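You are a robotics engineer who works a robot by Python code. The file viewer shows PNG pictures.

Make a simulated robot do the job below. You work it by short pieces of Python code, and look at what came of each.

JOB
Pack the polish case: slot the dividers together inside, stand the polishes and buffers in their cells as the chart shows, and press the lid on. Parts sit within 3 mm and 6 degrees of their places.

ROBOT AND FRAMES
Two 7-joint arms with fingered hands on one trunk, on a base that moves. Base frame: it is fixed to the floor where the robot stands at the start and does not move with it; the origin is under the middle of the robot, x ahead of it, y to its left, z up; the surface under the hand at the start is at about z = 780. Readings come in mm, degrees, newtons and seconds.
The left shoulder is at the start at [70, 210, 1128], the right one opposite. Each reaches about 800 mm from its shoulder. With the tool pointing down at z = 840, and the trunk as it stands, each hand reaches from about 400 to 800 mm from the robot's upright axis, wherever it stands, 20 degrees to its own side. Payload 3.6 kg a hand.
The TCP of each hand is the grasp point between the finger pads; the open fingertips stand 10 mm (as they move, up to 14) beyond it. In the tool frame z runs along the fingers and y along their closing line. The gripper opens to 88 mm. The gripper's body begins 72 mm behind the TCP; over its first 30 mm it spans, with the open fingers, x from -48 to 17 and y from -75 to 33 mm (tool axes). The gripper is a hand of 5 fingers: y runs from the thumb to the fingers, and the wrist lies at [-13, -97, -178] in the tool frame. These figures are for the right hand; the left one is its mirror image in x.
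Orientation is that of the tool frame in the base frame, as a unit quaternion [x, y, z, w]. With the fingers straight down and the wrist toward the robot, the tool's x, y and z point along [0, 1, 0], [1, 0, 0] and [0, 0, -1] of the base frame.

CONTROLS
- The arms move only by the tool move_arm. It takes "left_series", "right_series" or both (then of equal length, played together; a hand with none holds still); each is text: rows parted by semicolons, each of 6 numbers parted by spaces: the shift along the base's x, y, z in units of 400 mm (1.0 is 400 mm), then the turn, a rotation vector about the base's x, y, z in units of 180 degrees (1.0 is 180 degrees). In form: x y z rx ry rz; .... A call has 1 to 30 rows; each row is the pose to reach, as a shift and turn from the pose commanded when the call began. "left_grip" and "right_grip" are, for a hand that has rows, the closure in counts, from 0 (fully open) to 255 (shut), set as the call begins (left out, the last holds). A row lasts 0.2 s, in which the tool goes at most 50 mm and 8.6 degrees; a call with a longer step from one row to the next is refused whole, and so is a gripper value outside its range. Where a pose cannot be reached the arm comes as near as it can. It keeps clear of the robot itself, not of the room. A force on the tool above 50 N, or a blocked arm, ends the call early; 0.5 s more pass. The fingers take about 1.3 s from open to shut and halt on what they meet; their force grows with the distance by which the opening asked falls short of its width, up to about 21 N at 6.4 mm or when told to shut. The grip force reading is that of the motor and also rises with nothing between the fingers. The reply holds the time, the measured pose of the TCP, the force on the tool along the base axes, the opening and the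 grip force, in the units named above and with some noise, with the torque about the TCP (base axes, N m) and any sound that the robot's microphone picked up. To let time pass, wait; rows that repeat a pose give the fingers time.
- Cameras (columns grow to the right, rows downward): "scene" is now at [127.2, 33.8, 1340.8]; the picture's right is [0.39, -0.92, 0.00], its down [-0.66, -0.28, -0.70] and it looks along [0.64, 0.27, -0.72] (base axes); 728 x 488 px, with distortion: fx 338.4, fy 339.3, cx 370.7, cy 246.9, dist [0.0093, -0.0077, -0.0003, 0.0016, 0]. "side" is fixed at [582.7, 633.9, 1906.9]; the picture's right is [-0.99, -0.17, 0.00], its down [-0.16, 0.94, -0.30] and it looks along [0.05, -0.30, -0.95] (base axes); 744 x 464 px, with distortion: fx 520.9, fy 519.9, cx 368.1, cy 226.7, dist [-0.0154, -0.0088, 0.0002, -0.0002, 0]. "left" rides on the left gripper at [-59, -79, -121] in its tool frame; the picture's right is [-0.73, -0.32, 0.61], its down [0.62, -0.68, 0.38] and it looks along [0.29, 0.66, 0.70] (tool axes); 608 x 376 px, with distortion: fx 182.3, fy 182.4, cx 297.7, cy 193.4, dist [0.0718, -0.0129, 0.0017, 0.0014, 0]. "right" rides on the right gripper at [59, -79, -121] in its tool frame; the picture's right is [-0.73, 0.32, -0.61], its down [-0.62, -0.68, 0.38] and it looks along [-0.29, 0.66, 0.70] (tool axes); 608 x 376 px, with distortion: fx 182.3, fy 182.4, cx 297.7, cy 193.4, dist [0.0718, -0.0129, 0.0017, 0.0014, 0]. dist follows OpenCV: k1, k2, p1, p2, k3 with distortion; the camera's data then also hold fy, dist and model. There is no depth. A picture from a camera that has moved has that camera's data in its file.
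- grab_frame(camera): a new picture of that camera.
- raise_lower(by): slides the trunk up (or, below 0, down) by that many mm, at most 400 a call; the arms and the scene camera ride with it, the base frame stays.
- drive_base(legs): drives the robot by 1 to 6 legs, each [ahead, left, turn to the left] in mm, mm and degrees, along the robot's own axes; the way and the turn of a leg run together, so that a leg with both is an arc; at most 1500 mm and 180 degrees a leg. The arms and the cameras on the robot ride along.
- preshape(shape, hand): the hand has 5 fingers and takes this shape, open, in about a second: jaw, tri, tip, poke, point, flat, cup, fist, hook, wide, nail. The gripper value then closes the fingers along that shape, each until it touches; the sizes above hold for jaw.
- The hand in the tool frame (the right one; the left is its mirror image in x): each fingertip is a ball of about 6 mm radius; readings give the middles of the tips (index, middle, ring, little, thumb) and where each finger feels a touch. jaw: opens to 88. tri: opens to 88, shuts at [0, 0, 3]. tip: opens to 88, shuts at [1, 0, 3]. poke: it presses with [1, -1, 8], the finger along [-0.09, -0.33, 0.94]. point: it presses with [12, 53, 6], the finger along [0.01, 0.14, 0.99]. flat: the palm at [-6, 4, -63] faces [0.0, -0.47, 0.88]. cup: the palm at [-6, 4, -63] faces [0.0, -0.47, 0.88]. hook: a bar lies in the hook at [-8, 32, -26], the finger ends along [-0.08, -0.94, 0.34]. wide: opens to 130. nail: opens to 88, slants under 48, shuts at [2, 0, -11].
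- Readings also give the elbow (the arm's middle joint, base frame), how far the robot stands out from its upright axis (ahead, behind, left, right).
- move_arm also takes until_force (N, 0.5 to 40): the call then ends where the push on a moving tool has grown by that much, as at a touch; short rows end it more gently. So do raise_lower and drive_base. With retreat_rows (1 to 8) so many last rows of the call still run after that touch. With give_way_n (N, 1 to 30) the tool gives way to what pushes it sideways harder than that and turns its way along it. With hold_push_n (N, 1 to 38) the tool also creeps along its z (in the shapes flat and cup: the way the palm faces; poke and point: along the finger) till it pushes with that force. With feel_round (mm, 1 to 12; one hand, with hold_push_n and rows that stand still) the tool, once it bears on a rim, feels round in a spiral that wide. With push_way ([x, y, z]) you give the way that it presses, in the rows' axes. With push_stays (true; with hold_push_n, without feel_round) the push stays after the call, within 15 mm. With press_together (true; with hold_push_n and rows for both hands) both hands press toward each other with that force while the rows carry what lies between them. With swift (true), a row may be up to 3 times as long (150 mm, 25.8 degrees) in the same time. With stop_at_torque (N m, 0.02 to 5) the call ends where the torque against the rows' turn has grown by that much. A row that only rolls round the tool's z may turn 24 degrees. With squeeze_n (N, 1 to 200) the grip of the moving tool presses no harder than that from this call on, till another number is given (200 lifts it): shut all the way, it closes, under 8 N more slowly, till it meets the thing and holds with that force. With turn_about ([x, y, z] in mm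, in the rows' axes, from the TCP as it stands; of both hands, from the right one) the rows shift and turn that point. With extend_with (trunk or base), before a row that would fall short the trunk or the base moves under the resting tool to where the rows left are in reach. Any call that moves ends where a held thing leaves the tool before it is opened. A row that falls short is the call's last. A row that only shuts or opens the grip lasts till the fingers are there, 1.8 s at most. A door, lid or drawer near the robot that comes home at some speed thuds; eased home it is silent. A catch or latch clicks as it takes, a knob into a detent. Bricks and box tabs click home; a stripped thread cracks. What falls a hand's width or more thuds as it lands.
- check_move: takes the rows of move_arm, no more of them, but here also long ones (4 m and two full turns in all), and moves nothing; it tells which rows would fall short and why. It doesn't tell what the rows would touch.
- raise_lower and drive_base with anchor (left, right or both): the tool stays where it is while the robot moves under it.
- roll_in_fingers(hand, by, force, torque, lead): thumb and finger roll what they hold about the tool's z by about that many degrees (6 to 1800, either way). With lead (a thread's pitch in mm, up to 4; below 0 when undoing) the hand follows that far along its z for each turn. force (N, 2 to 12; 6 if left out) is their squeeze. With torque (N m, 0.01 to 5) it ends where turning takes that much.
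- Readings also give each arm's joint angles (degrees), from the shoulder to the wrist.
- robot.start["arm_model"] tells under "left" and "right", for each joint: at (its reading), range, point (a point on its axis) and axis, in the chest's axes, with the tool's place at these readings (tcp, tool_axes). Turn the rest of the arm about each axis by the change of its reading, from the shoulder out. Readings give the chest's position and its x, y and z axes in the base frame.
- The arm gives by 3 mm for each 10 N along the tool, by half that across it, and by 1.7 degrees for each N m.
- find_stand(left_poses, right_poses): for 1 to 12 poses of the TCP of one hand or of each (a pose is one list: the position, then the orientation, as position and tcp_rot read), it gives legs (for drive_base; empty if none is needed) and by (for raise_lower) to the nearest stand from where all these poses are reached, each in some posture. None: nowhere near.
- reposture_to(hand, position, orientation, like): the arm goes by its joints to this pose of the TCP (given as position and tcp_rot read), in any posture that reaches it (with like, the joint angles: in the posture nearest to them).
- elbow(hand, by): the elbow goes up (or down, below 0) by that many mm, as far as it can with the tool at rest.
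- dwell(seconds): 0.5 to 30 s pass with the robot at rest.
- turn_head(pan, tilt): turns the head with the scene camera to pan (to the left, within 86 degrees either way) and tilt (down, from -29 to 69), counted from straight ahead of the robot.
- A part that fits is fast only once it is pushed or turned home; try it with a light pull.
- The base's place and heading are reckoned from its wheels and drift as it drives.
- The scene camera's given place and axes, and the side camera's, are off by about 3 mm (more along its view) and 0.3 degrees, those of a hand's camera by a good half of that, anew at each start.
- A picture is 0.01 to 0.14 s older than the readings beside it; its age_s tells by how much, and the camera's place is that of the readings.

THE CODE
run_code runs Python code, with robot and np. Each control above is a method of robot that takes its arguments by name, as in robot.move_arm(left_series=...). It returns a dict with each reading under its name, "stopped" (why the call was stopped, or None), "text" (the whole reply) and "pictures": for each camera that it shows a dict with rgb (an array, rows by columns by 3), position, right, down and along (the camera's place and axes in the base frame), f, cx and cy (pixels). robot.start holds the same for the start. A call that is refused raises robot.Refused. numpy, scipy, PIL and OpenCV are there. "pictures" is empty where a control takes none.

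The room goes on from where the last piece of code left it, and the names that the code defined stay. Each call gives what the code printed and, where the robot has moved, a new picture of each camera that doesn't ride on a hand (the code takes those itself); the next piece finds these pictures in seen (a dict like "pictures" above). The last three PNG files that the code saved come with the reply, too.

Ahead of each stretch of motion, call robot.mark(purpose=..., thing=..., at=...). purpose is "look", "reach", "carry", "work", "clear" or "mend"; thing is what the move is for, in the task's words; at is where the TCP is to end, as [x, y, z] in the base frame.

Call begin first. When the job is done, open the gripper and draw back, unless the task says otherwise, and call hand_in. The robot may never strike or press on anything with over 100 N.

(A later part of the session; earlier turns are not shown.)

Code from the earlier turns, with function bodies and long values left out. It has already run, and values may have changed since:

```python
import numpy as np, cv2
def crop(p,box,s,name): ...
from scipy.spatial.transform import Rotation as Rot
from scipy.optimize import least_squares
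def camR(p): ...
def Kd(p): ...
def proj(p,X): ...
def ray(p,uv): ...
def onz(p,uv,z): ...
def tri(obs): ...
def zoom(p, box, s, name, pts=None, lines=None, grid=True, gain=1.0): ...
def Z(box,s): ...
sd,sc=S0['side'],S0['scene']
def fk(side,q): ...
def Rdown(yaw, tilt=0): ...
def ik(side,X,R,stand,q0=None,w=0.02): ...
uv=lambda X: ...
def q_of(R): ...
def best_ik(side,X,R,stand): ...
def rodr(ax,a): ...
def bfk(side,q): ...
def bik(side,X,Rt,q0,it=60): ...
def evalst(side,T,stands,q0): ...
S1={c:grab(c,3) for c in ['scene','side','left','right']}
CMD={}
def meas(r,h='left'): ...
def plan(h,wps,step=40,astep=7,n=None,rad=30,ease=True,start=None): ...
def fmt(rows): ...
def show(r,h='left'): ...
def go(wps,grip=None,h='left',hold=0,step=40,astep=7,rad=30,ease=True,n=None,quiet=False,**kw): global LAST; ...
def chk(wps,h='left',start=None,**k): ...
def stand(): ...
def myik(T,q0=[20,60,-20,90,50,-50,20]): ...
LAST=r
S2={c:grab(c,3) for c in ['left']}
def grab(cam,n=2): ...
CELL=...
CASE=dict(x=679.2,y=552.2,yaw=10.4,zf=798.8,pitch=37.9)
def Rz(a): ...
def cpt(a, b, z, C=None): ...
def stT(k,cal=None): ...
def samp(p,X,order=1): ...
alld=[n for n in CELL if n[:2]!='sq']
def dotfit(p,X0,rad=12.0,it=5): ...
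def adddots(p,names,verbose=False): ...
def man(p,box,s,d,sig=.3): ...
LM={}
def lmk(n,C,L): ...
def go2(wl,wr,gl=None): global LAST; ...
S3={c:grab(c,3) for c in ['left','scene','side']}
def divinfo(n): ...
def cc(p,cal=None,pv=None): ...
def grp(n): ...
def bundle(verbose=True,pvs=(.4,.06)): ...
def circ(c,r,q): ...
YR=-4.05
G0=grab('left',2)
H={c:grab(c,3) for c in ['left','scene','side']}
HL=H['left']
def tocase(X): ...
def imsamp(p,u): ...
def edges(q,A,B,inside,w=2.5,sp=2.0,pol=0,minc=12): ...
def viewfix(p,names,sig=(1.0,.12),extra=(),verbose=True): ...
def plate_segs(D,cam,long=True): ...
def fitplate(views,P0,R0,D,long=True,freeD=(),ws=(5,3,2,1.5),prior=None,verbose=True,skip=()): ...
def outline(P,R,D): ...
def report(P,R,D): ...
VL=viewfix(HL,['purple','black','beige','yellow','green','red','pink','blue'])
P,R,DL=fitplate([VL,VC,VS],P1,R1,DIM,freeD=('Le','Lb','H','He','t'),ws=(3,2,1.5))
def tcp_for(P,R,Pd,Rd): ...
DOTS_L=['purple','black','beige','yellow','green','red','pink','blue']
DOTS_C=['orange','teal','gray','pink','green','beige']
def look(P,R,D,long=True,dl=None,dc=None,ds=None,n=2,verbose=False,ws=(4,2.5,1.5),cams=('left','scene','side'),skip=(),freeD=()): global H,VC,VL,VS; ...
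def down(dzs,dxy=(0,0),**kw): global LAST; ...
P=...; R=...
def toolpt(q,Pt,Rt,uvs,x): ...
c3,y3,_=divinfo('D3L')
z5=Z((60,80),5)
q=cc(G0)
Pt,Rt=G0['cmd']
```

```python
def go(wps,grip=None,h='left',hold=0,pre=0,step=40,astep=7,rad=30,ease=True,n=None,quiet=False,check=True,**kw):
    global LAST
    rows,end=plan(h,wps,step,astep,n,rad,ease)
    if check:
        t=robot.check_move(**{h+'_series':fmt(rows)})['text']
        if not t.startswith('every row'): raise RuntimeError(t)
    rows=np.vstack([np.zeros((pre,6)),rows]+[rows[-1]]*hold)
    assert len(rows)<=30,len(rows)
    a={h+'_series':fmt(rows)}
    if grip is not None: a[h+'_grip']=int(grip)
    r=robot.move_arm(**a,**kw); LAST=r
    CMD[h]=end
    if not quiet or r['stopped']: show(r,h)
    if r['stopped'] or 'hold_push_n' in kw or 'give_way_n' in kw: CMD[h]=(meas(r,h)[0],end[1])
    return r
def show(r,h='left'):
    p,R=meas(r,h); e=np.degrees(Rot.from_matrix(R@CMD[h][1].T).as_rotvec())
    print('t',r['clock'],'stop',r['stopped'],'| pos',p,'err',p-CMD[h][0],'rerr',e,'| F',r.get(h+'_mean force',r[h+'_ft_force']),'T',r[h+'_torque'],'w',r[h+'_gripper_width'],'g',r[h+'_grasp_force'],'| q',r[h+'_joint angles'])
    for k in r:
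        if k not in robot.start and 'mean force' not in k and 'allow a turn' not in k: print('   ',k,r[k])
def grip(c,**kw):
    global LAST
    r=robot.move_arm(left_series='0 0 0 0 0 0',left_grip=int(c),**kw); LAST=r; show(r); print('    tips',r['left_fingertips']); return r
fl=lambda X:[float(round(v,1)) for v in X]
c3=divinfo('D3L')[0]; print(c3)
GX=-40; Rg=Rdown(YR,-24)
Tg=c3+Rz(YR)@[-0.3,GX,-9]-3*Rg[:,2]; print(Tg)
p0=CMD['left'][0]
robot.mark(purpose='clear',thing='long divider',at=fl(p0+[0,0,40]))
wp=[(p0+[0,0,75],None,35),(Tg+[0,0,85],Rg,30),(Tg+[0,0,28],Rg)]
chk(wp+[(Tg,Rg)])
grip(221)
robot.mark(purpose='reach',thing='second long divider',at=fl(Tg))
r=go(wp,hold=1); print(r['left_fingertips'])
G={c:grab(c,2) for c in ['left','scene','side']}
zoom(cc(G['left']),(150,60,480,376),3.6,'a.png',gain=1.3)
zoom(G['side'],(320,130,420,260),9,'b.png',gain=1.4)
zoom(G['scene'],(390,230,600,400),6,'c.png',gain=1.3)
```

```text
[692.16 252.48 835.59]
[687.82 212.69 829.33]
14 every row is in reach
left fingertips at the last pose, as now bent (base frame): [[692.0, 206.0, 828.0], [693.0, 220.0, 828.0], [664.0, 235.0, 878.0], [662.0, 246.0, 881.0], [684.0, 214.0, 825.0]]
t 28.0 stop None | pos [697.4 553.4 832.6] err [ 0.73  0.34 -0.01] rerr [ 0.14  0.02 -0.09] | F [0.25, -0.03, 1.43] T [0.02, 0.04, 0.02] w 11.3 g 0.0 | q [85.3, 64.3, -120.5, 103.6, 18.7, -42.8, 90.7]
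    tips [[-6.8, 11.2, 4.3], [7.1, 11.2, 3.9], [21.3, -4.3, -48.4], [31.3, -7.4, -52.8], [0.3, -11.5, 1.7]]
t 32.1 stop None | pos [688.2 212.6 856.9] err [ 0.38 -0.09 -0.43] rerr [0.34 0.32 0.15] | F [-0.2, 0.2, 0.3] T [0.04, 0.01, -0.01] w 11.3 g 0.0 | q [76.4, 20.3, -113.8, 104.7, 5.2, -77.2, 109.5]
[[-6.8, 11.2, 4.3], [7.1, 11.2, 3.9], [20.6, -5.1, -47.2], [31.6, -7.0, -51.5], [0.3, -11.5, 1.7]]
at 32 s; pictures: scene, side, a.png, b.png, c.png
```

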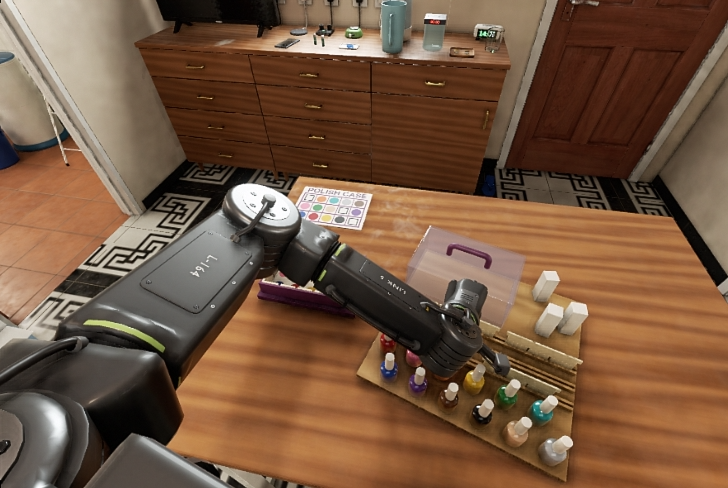

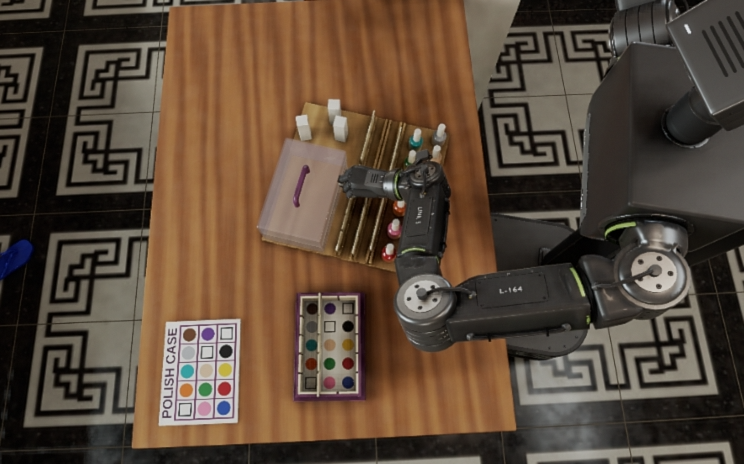

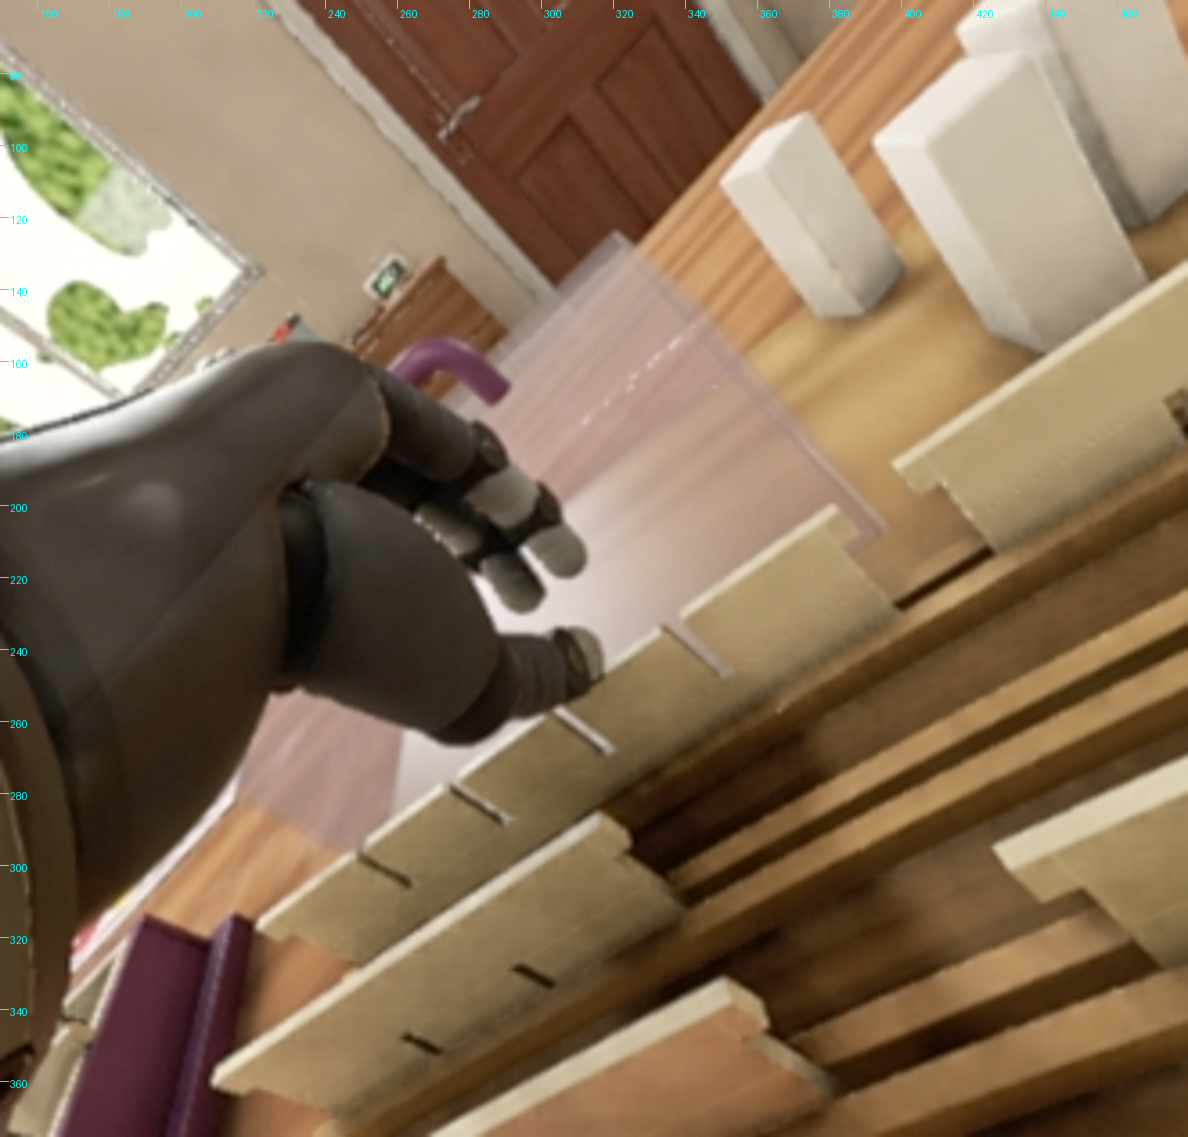

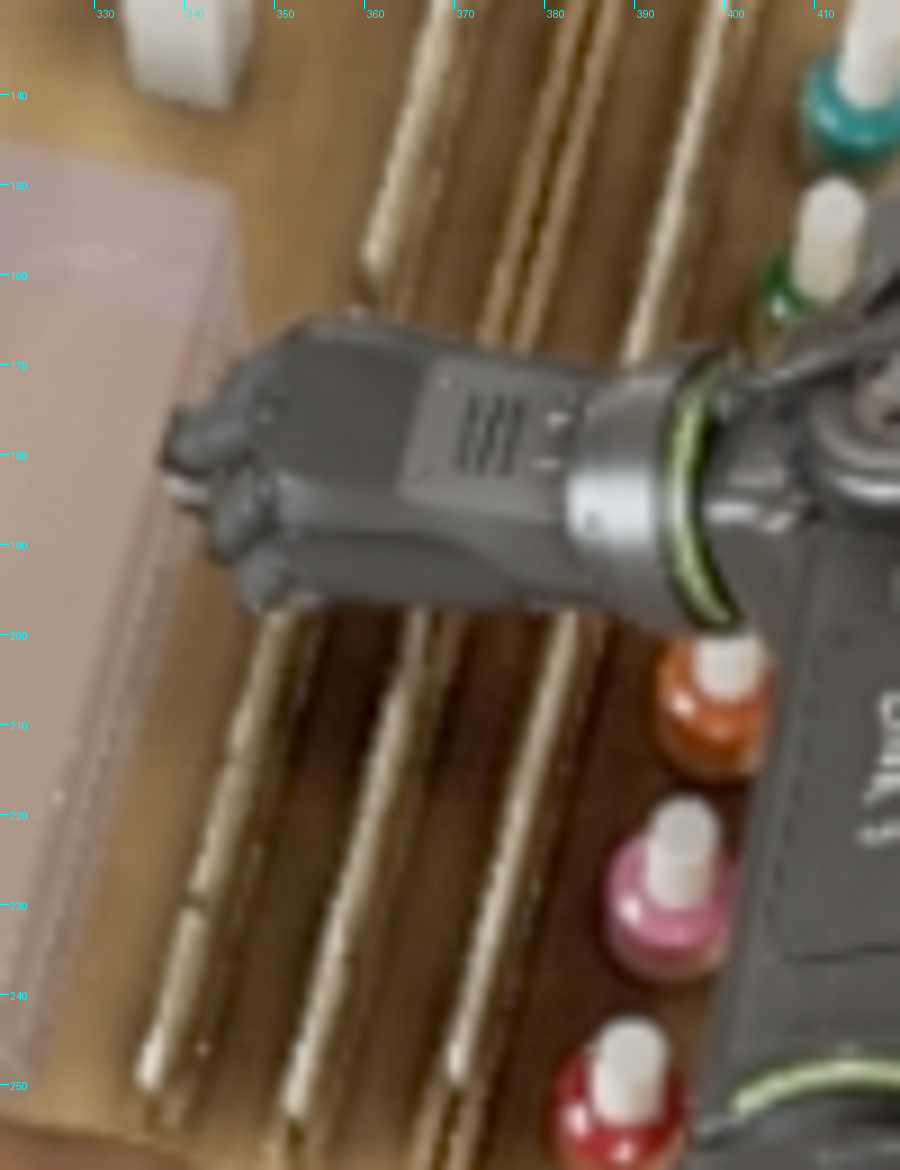

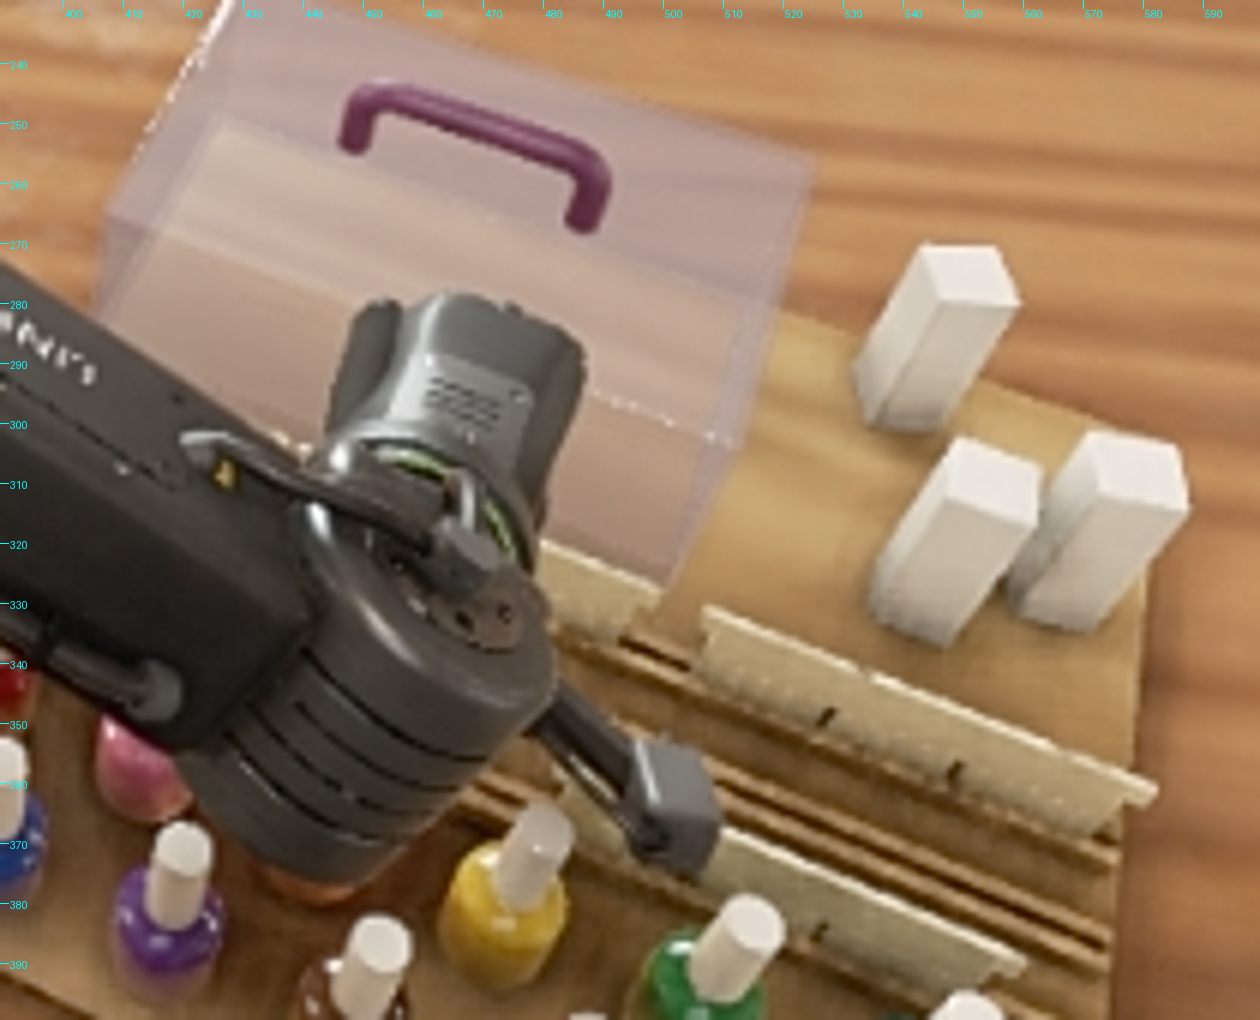

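```python
q=cc(G['side']); z9=Z((320,130),9)
for z in(890,897): print('PIP',Rz(YR).T@(onz(q,[z9(160,450),z9(168,490)],z)-c3).T[:,0],Rz(YR).T@(onz(q,[z9(168,490)],z-20)[0]-c3))
print('lid edge',(onz(cc(sd),[Z((250,90),7)(*u) for u in[(668,428),(569,778),(535,898),(492,1050),(630,560)]],877)-c3)@Rz(YR))
q=cc(G['left']); z3=Z((150,60),3.6)
print('div top',(onz(q,[z3(835,507),z3(672,620),z3(256,924),z3(450,783)],835.5)-c3)@Rz(YR))
print('lid bottom corner',(onz(q,[z3(889,530)],791.5)-c3)@Rz(YR))
Pp,Rp,_=fitplate([q],c3,Rdown(YR),DL,skip=[('left','bot'),('left','end1'),('left','end-1')],prior=lambda P,R:np.r_[(P[2]-835.5)/.2,np.degrees(Rot.from_matrix(Rdown(YR).T@R).as_rotvec())/[1,.05,.2]],verbose=False)
print(Rz(YR).T@(Pp-c3),np.degrees(Rot.from_matrix(Rdown(YR).T@Rp).as_rotvec()))
```

```text
PIP [ 28.6  -32.43  54.41] [ 27.43 -30.8   34.41]
PIP [ 27.44 -29.66  61.41] [ 26.31 -28.1   41.41]
lid edge [[  31.85 -107.28   41.41]
 [  31.79   12.33   41.41]
 [  31.79   51.62   41.41]
 [  31.78  100.21   41.41]
 [  32.02  -61.22   41.41]]
div top [[  -1.05 -101.65   -0.09]
 [  -0.69  -57.5    -0.09]
 [  -0.12  102.75   -0.09]
 [  -1.34   18.73   -0.09]]
lid bottom corner [[  31.16 -108.67  -44.09]]
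[-1.1  -0.53 -0.11] [-0.16  0.01  0.08]
at 32 s; pictures: none, as the robot has not moved
```

```python
Tg2=Tg+Rz(YR)@[-0.5,0,0]
r=go([(Tg2,Rg)],step=5,until_force=4,hold=1)
if not r['stopped']:
    r=grip(255)
G={c:grab(c,2) for c in ['left']}
zoom(cc(G['left']),(150,60,480,376),3.6,'a.png',gain=1.3)
```

```text
t 34.1 stop None | pos [688.2 211.4 829.5] err [ 0.88 -1.33  0.17] rerr [-0.   -0.    0.16] | F [-0.3, -0.1, -0.1] T [0.01, -0.03, 0.01] w 11.3 g 0.0 | q [73.2, 19.0, -115.3, 100.8, 1.8, -75.4, 111.8]
t 35.1 stop None | pos [687.9 211.7 829.2] err [ 0.58 -1.03 -0.13] rerr [0.   0.16 0.16] | F [-0.23, -0.07, 0.19] T [-0.03, 0.03, -0.03] w 0.3 g 21.3 | q [73.2, 19.1, -115.3, 100.9, 1.9, -75.4, 111.8]
    left_touch [[-4.1, 2.6, 2.1], [8.8, 2.2, 1.2], None, None, [0.4, -1.1, 2.9]]
    tips [[-5.0, 4.9, 3.0], [7.9, 4.9, 2.9], [20.5, -5.2, -49.2], [29.1, -6.4, -54.2], [1.6, -5.2, 2.0]]
at 35 s; pictures: scene, side, a.png
```

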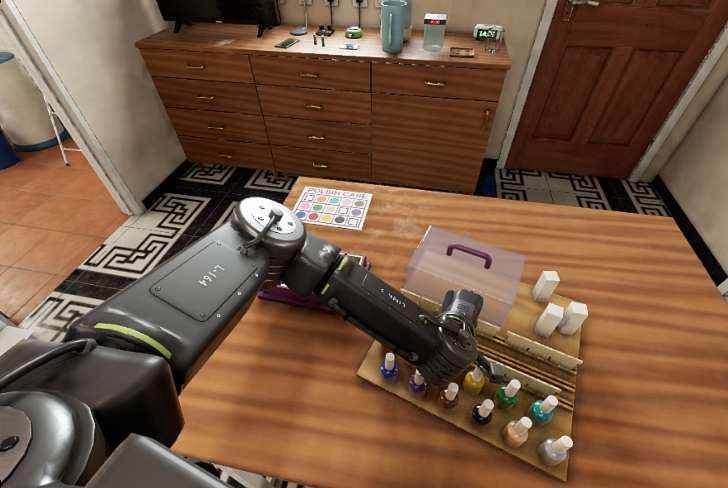

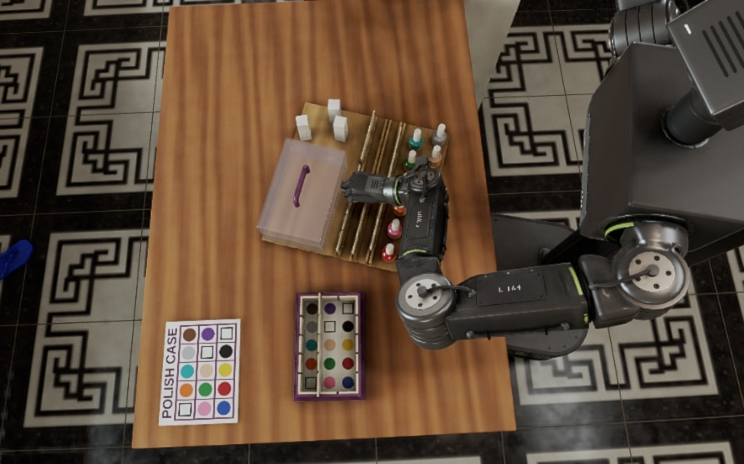

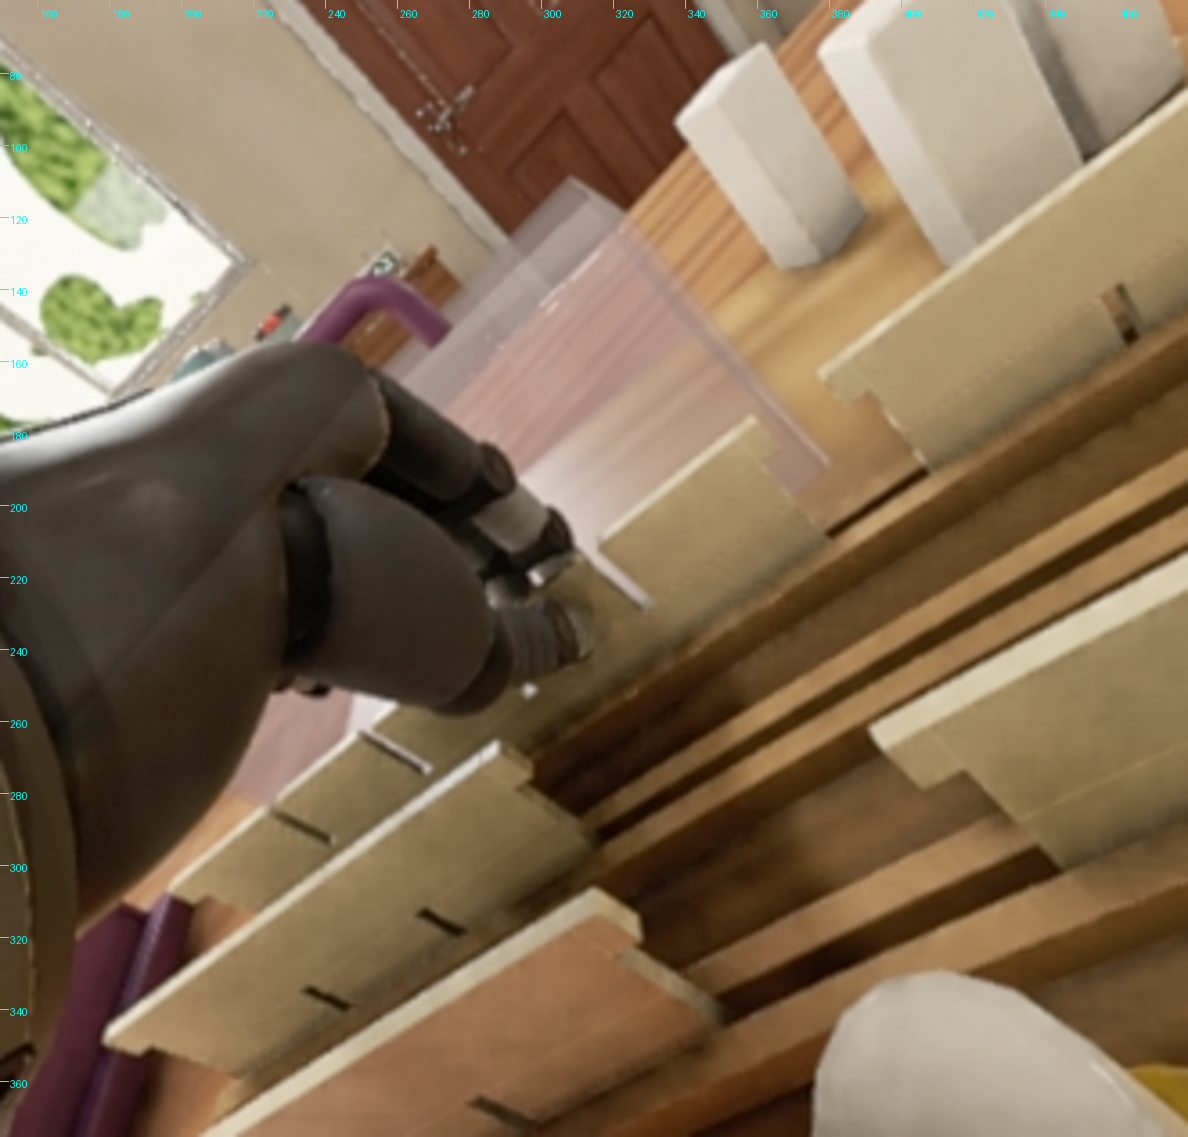

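```python
GX=-40.5
def plate_segs(D,cam,long=True):
    Le,Lb,Hh,He,t=[D[k] for k in('Le','Lb','H','He','t')]; ex,ey,ez=np.eye(3); S=[]
    P_=lambda *a:np.array(a,float)
    def cut(segs,lo,hi):
        o=[]
        for a,b in segs:
            if min(b,lo)-a>6: o.append((a,min(b,lo)))
            if b-max(a,hi)>6: o.append((max(a,hi),b))
        return o
    if long: tops=[(-Le+2,-62),(-52,-24),(-14,14),(24,52),(62,Le-2)]; bots=[(-Lb+3,Lb-3)]
    else: tops=[(-Le+2,Le-2)]; bots=[(-Lb+2,-24),(-14,14),(24,Lb-2)]
    lo,hi={'left':(-17,50),'scene':(-24,24),'side':(-38,45)}[cam]
    for a,b in cut(tops,GX+lo,GX+hi):
        S.append(('topfar',P_(a,t,0),P_(b,t,0),-ey,1))
        if cam!='scene': S.append(('topnear',P_(a,-t,0),P_(b,-t,0),ey,1))
    if cam!='side':
        for a,b in bots: S.append(('bot',P_(a,-t,Hh),P_(b,-t,Hh),-ez,0))
        for sg in(-1,1): S.append(('end%d'%sg,P_(sg*Lb,-t,He+4),P_(sg*Lb,-t,Hh-2),-sg*ex,0))
        if cam=='left':
            S.append(('ear',P_(-Le,-t,1.5),P_(-Le,-t,He-1.5),ex,0)); S.append(('earb',P_(-Le+1.5,-t,He),P_(-Lb-1.5,-t,He),-ez,0))
    return S
T=cpt(-19,GX,884); p0=CMD['left'][0]
robot.mark(purpose='carry',thing='second long divider',at=fl(cpt(-19,GX,835)))
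r=down([2,6,12,20],until_force=6) if False else None
wp=[(p0+[0,0,84],Rg,25),(T+[0,0,29],Rdown(CASE['yaw'],-12),25),(T,None)]
r=go(wp,hold=2,step=34); print(r['left_fingertips'])
H={c:grab(c,2) for c in ['left','scene','side']}
zoom(cc(H['left']),(150,120,450,376),4,'a.png',gain=1.2)
zoom(H['scene'],(240,200,390,325),8,'b.png')
zoom(H['side'],(275,275,385,415),8,'c.png')
```

```text
t 38.9 stop None | pos [666.6 505.6 883.5] err [-0.62 -0.44 -0.5 ] rerr [ 0.22 -0.04  0.04] | F [0.12, -0.24, -0.06] T [-0.01, 0.04, -0.01] w 0.0 g 20.8 | q [87.8, 67.4, -117.7, 118.9, 17.4, -56.1, 95.5]
    left_touch [[-6.9, -0.4, 2.8], [7.2, 0.8, 2.1], None, None, [-0.5, -3.2, 3.0]]
[[-6.2, 2.8, 2.0], [6.1, 3.9, 2.6], [21.0, -4.5, -54.2], [30.8, -5.0, -59.6], [-0.3, -5.8, 2.0]]
at 39 s; pictures: scene, side, a.png, b.png, c.png
```

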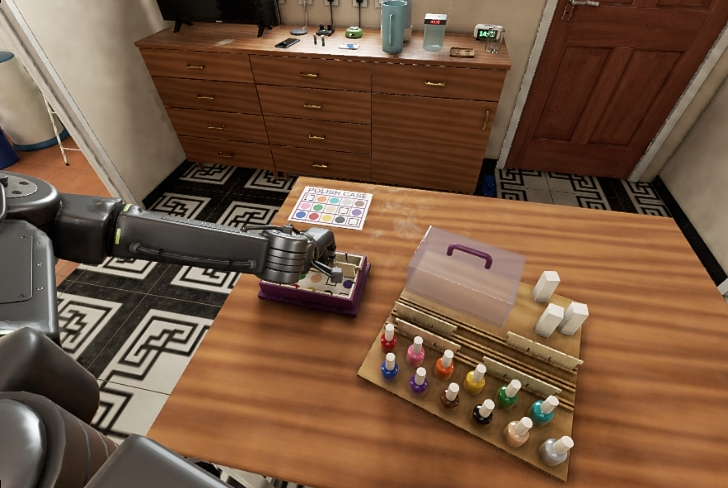

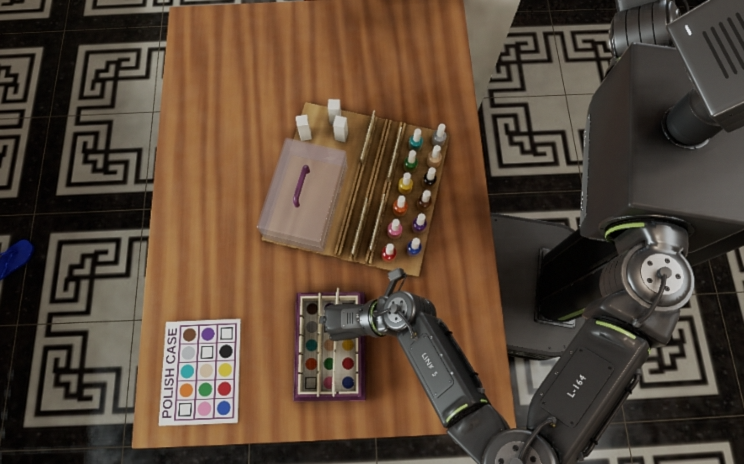

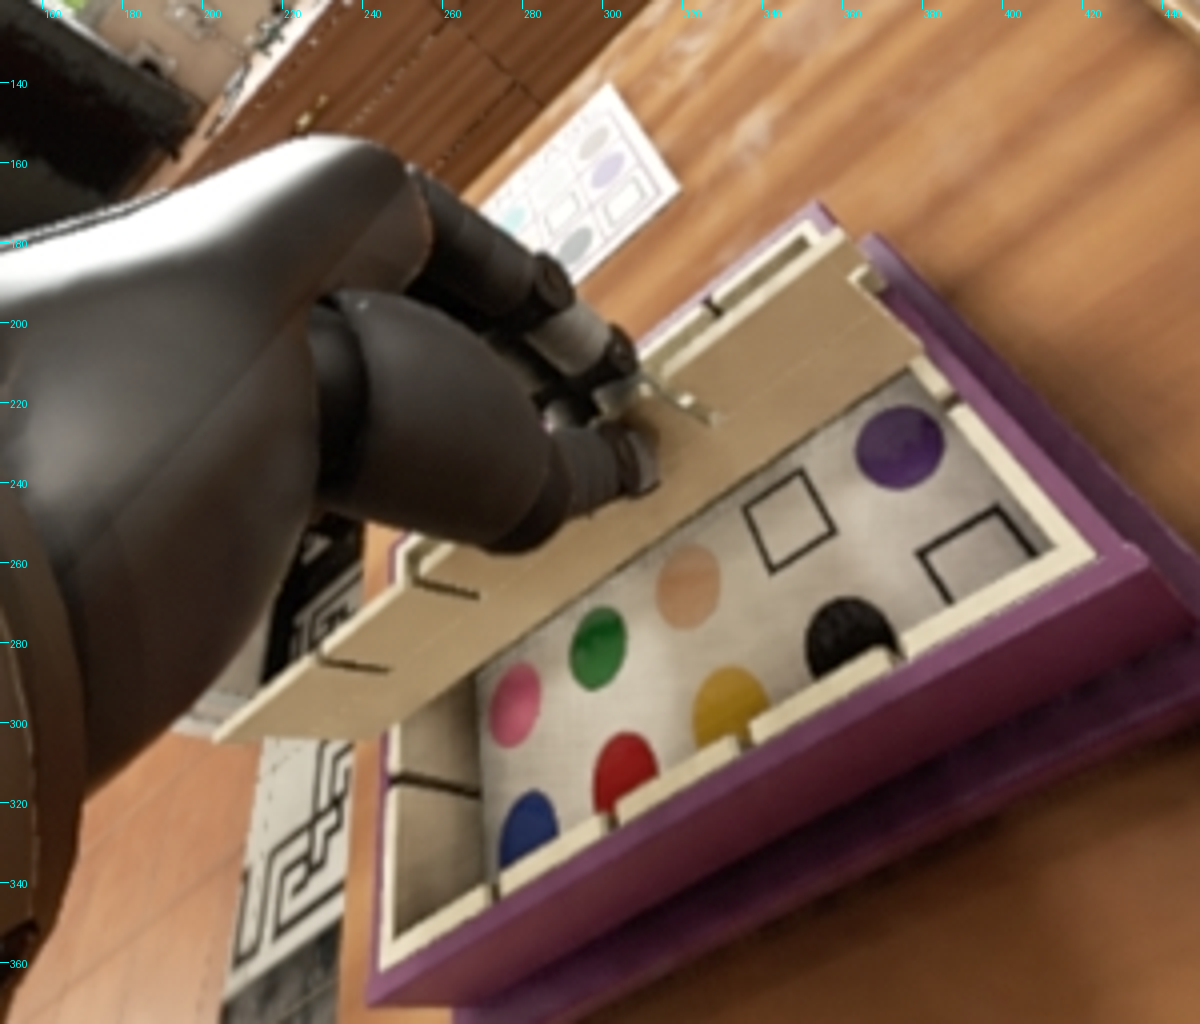

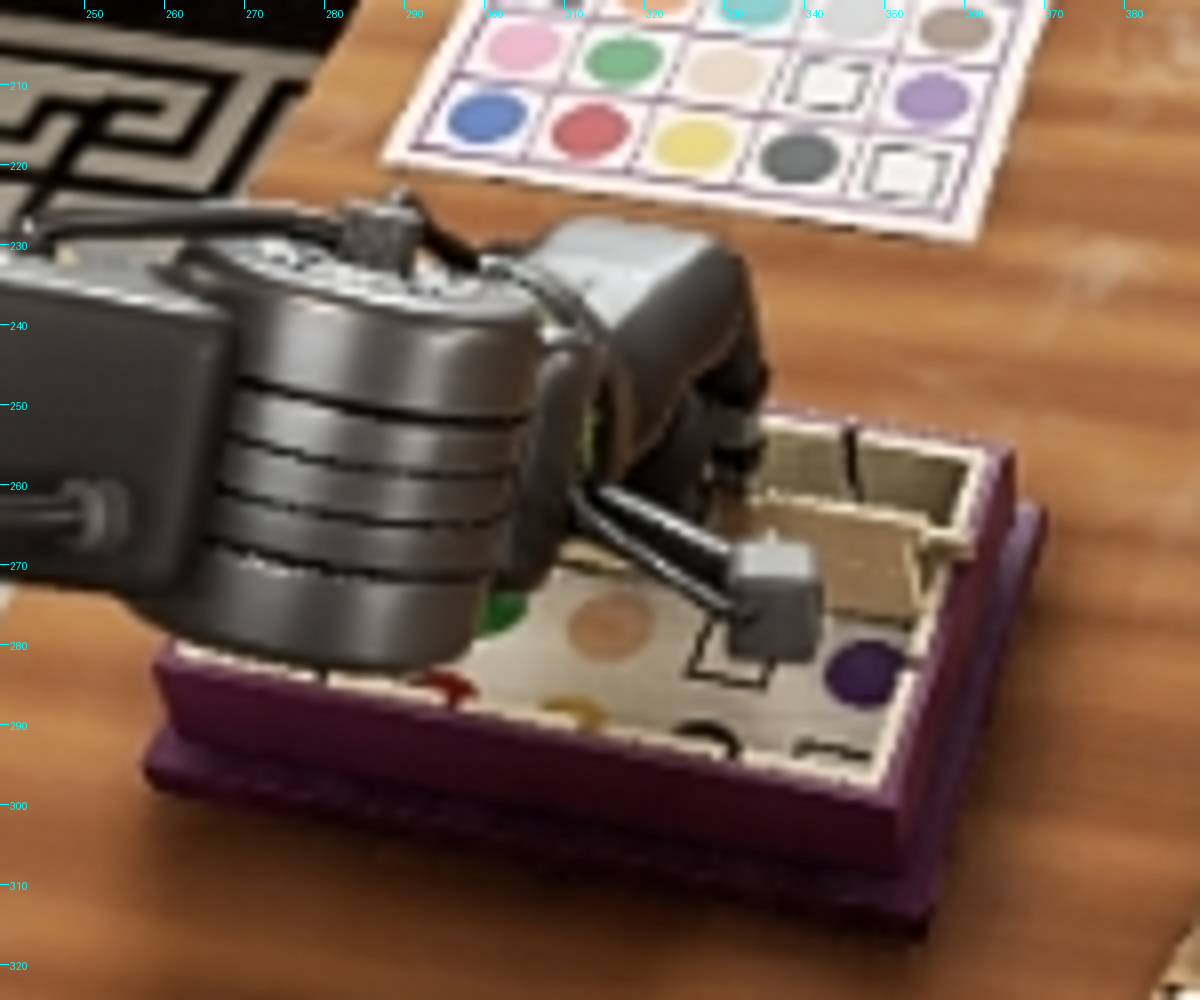

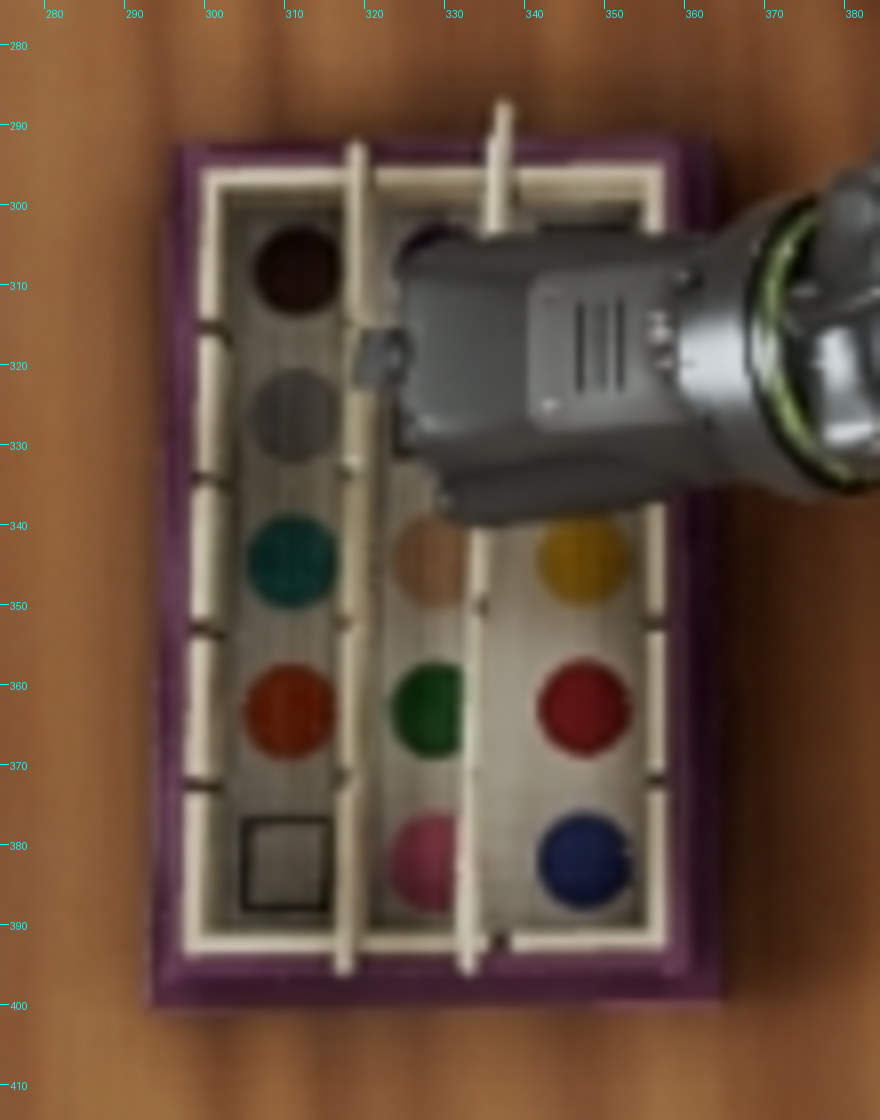

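```python
def rimsegs(ao=59.5,bo=97.5,zt=None):
    zt=zt or CASE['zt']; S=[]; A=Rz(CASE['yaw'])[:,0]; B=Rz(CASE['yaw'])[:,1]
    for s in(-1,1):
        for k in range(-2,3): S.append(('a%d'%s,cpt(s*ao,k*38-14,zt),cpt(s*ao,k*38+14,zt),-s*A))
        for k in range(-1,2): S.append(('b%d'%s,cpt(k*38-14,s*bo,zt),cpt(k*38+14,s*bo,zt),-s*B))
    return S
def rimobs(q,w=1.5):
    ob=[]
    for nm,A,B,ins in rimsegs(*RIM):
        for t,u,nn,g in edges(q,A,B,ins,w=w,pol=1,minc=40):
            ci=imsamp(q,u[None]-nn*1.2)[0]; co=imsamp(q,u[None]+nn*1.2)[0]
            if ci[1]>90 and ci[1]>.8*ci[0] and co[1]<.85*co[0] and co[2]>.85*co[1]: ob.append((nm,A+(B-A)*t,u,nn,-ins))
    return ob
RIM=[59.5,97.5]
for q in (viewfix(HL,DOTS_L),viewfix(S2['left'],alld),viewfix(sd,alld,sig=(.5,.03))):
    ob=rimobs(q)
    for nm in('a1','a-1','b1','b-1'):
        o=[x for x in ob if x[0]==nm]
        if o: d=np.array([(onz(q,[x[2]],CASE['zt'])[0]-x[1])@x[4] for x in o]); print(nm,len(o),np.median(d).round(2),d.std().round(2))
def initplate(picks,P0,R0,sig=(3,3,2,8,4,4)):
    def f(v):
        Pn=P0+R0@v[:3]; Rn=R0@Rot.from_rotvec(np.radians(v[3:])).as_matrix()
        return np.r_[np.concatenate([(proj(q,Pn+Rn@np.array(X,float))[0]-u)/.7 for q,X,u in picks]),v/sig]
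    s=least_squares(f,np.zeros(6)); print('init',s.x,'res',s.fun[:-6]*.7)
    return P0+R0@s.x[:3],R0@Rot.from_rotvec(np.radians(s.x[3:])).as_matrix()
DOTS_L=['purple','beige','green','pink','black','yellow','red','blue']; DOTS_S=['brown','gray','teal','orange','red','blue']
VL=viewfix(H['left'],DOTS_L); VS=viewfix(H['side'],DOTS_S,sig=(.5,.03)); VC=viewfix(H['scene'],DOTS_C)
z4=Z((150,120),4); z8=Z((275,275),8); Le,Lb,Hh=DL['Le'],DL['Lb'],DL['H']
P,R=initplate([(VL,(-Lb,-1.5,Hh),z4(920,347)),(VL,(Lb,-1.5,Hh),z4(383,740)),(VL,(Le,-1.5,0),z4(216,741)),(VL,(-Le,-1.5,0),z4(843,232)),(VS,(-Le,0,0),z8(505,103)),(VS,(Le,0,0),z8(469,973))],cpt(-19,0,891),Rdown(CASE['yaw']))
P,R,_=fitplate([VL,VS],P,R,DL,ws=(2,1.5,1.2)); report(P,R,DL)
zoom(VL,(190,150,400,330),6,'a.png',lines=outline(P,R,DL))
```

```text
left 8 dots pv [ 0.01 -0.68  0.26  0.03  0.01 -0.  ] rms 0.04
left 8 dots pv [ 0.05  0.37  0.27  0.07 -0.02  0.04] rms 0.03
side 12 dots pv [-0.06  0.05  0.48 -0.   -0.   -0.  ] rms 0.05
a1 1 0.43 0.0
a-1 87 0.05 0.03
b1 31 0.56 0.15
b-1 50 0.15 0.04
a1 29 0.66 0.11
a-1 45 0.32 0.13
b1 18 0.73 0.11
b-1 27 0.28 0.07
a1 33 0.2 0.31
a-1 33 0.0 0.21
b1 21 -0.0 0.23
b-1 18 0.0 0.25
left 6 dots pv [-0.57 -0.89  0.62 -0.05  0.03  0.05] rms 0.09
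side 5 dots pv [-0.04  0.05  0.3   0.   -0.    0.  ] rms 0.07
no dots scene
init [ 0.05  0.9   2.07 -6.49 -3.72  2.18] res [ 0.86 -0.42 -1.7  -0.17  0.96  0.45 -0.6   0.29 -0.12  0.05 -0.27 -0.62]
   left topfar 23 med -0.09 mad 0.00
   left topnear 25 med -0.11 mad 0.00
   left topfar 10 med -0.10 mad 0.10
   left topnear 11 med -0.10 mad 0.00
   left topfar 13 med -0.20 mad 0.10
   left topnear 13 med -0.10 mad 0.00
   left bot 80 med 0.00 mad 0.00
   left end-1 11 med 0.02 mad 0.10
   left end1 3 med -0.95 mad 0.00
   left earb 2 med 0.09 mad 0.00
   side topfar 7 med 0.10 mad 0.10
   side topnear 3 med -0.00 mad 0.00
   side topfar 3 med -0.08 mad 0.00
   side topnear 3 med -0.12 mad 0.10
   side topfar 10 med -0.18 mad 0.05
   side topnear 10 med 0.08 mad 0.00
   side topfar 13 med -0.07 mad 0.10
   side topnear 12 med -0.23 mad 0.25
bottom corners (a,b,z):  [[-16.31, -99.57, 848.19], [-8.83, 93.08, 839.01], [-16.37, -1.02, 887.16]] rot vs ideal (x,y,z tool) [-5.03 -2.82  2.1 ]
in tool [39.82  4.   -2.73] [ 7.04 -3.24  1.8 ] {'Le': 101.53, 'Lb': 96.51, 'H': 43.78, 'He': 8.7, 't': 1.68}
at 39 s; pictures: a.png
```

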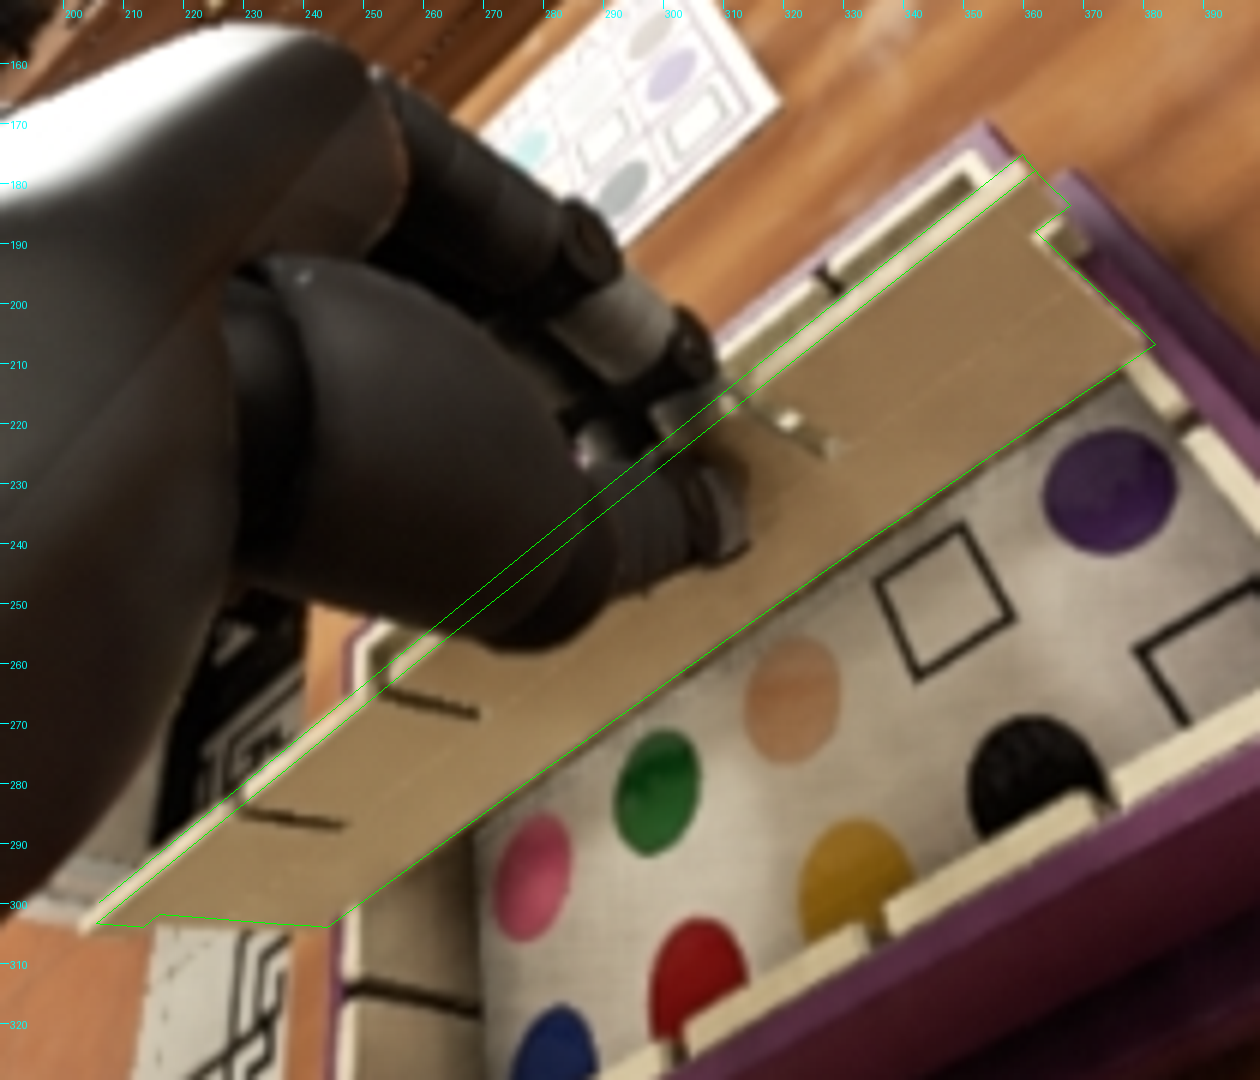

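```python
CASE['zt']=831.3; RIM=[59.55,97.65]
_ps=plate_segs
def plate_segs(D,cam,long=True):
    S=_ps(D,cam,long); t=D['t']; ex,ey,ez=np.eye(3); P_=lambda *a:np.array(a,float)
    if cam=='left':
        for xs in((-57,-19,19,57) if long else(-19,19)):
            if long and GX-5<xs<GX+50: continue
            z0,z1=(6,19) if long else(25,39)
            for sg in(-1,1): S.append(('slot%d'%xs,P_(xs+sg*1.9,-t,z0),P_(xs+sg*1.9,-t,z1),sg*ex,1))
        S.append(('ear1',P_(D['Le'],-t,1.5),P_(D['Le'],-t,D['He']-1.5),-ex,0))
    if cam=='side':
        for sg in(-1,1): S.append(('tip%d'%sg,P_(sg*D['Le'],-.3,0),P_(sg*D['Le'],.3,0),-sg*ex,1))
    return S
def viewfix(p,names,sig=(1.0,.12),verbose=True,rim=True):
    ob=[]
    for n in names:
        i,j=CELL[n]; X0=cpt(j*38,i*38,CASE['zf']); f=dotfit(p,X0)
        if f is not None and f[3]>=26 and f[4]<.4 and abs(f[2]-12.1)<.6: ob.append((X0,f[0],.1 if f[3]>=36 else .2))
    X=np.array([o[0] for o in ob]).reshape(-1,3); u=np.array([o[1] for o in ob]).reshape(-1,2); sg=np.array([o[2] for o in ob])[:,None]
    v=np.zeros(6); ro=[]
    for it in range(3 if rim else 1):
        if it>0: ro=rimobs(cc(p,pv=v),w=2 if it==1 else 1.2)
        RX=np.array([o[1] for o in ro]).reshape(-1,3); RU=np.array([o[2] for o in ro]).reshape(-1,2); RN=np.array([o[3] for o in ro]).reshape(-1,2)
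        def f(v):
            q=cc(p,pv=v); return np.r_[((proj(q,X)-u)/sg).ravel(),np.sum((proj(q,RX)-RU)*RN,1)/.7,v/([sig[0]]*3+[sig[1]]*3)]
        v=least_squares(f,v,loss='soft_l1',f_scale=1.5).x
    q=cc(p,pv=v)
    if verbose: print(p['cam'],len(ob),'dots',len(ro),'rim pv',v,'rms',(proj(q,X)-u).std().round(2) if len(ob) else None,np.sum((proj(q,RX)-RU)*RN,1).std().round(2) if ro else None)
    return q
VL=viewfix(H['left'],DOTS_L); VS=viewfix(H['side'],DOTS_S,sig=(.5,.03))
P,R=initplate([(VL,(-Lb,-1.5,Hh),z4(920,347)),(VL,(Lb,-1.5,Hh),z4(383,743)),(VL,(Le,-1.5,0),z4(216,741)),(VL,(-Le,-1.5,0),z4(843,232)),(VS,(-Le,0,0),z8(505,103)),(VS,(Le,0,0),z8(469,973))],cpt(-19,0,891),Rdown(CASE['yaw']))
P,R,D_=fitplate([VL,VS],P,R,DL,ws=(4,3,2,1.5),freeD=('Le','Lb')); report(P,R,D_)
zoom(VL,(190,150,400,330),6,'a.png',lines=outline(P,R,D_)); zoom(VL,(195,255,275,320),14,'b.png'); zoom(VS,(315,280,355,402),9,'c.png',lines=outline(P,R,D_))
```

```text
left 6 dots 116 rim pv [-0.13 -0.9   0.6  -0.02  0.14  0.04] rms 0.1 0.13
side 5 dots 93 rim pv [-0.06  0.06  0.33  0.    0.    0.  ] rms 0.07 0.14
init [ 0.03  1.09  2.16 -6.01 -3.69  2.14] res [ 1.01 -0.26 -1.7  -0.44  0.92  0.7  -0.69  0.2  -0.29  0.04 -0.33 -0.65]
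   left topfar 24 med 0.00 mad 0.05
   left topnear 25 med -0.10 mad 0.00
   left topfar 11 med -0.11 mad 0.10
   left topnear 11 med -0.09 mad 0.00
   left topfar 13 med -0.21 mad 0.10
   left topnear 13 med -0.09 mad 0.00
   left bot 81 med -0.01 mad 0.10
   left end-1 11 med -0.01 mad 0.08
   left end1 11 med 0.32 mad 0.20
   left ear 2 med 0.08 mad 0.20
   left earb 2 med 0.19 mad 0.00
   left slot-57 2 med 0.48 mad 0.25
   left slot-57 5 med -0.13 mad 0.10
   left slot19 5 med -0.51 mad 0.00
   left slot19 5 med 0.11 mad 0.00
   left slot57 5 med -0.53 mad 0.10
   left slot57 5 med 0.44 mad 0.00
   left ear1 1 med -0.15 mad 0.00
   side topfar 7 med -0.08 mad 0.10
   side topnear 6 med -0.57 mad 0.30
   side topfar 3 med -0.25 mad 0.00
   side topnear 3 med -0.05 mad 0.00
   side topfar 10 med -0.25 mad 0.05
   side topnear 10 med 0.24 mad 0.00
   side topfar 14 med -0.13 mad 0.20
   side topnear 14 med -0.32 mad 0.40
   side tip-1 2 med -0.28 mad 0.00
   side tip1 2 med 0.39 mad 0.00
bottom corners (a,b,z):  [[-16.66, -99.57, 848.67], [-8.81, 96.78, 839.29], [-16.64, 0.84, 887.53]] rot vs ideal (x,y,z tool) [-5.17 -2.83  2.16]
in tool [41.68  3.82 -3.15] [ 6.9  -3.26  1.86] {'Le': 102.24, 'Lb': 98.37, 'H': 43.78, 'He': 8.7, 't': 1.68}
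at 39 s; pictures: a.png, b.png, c.png
```

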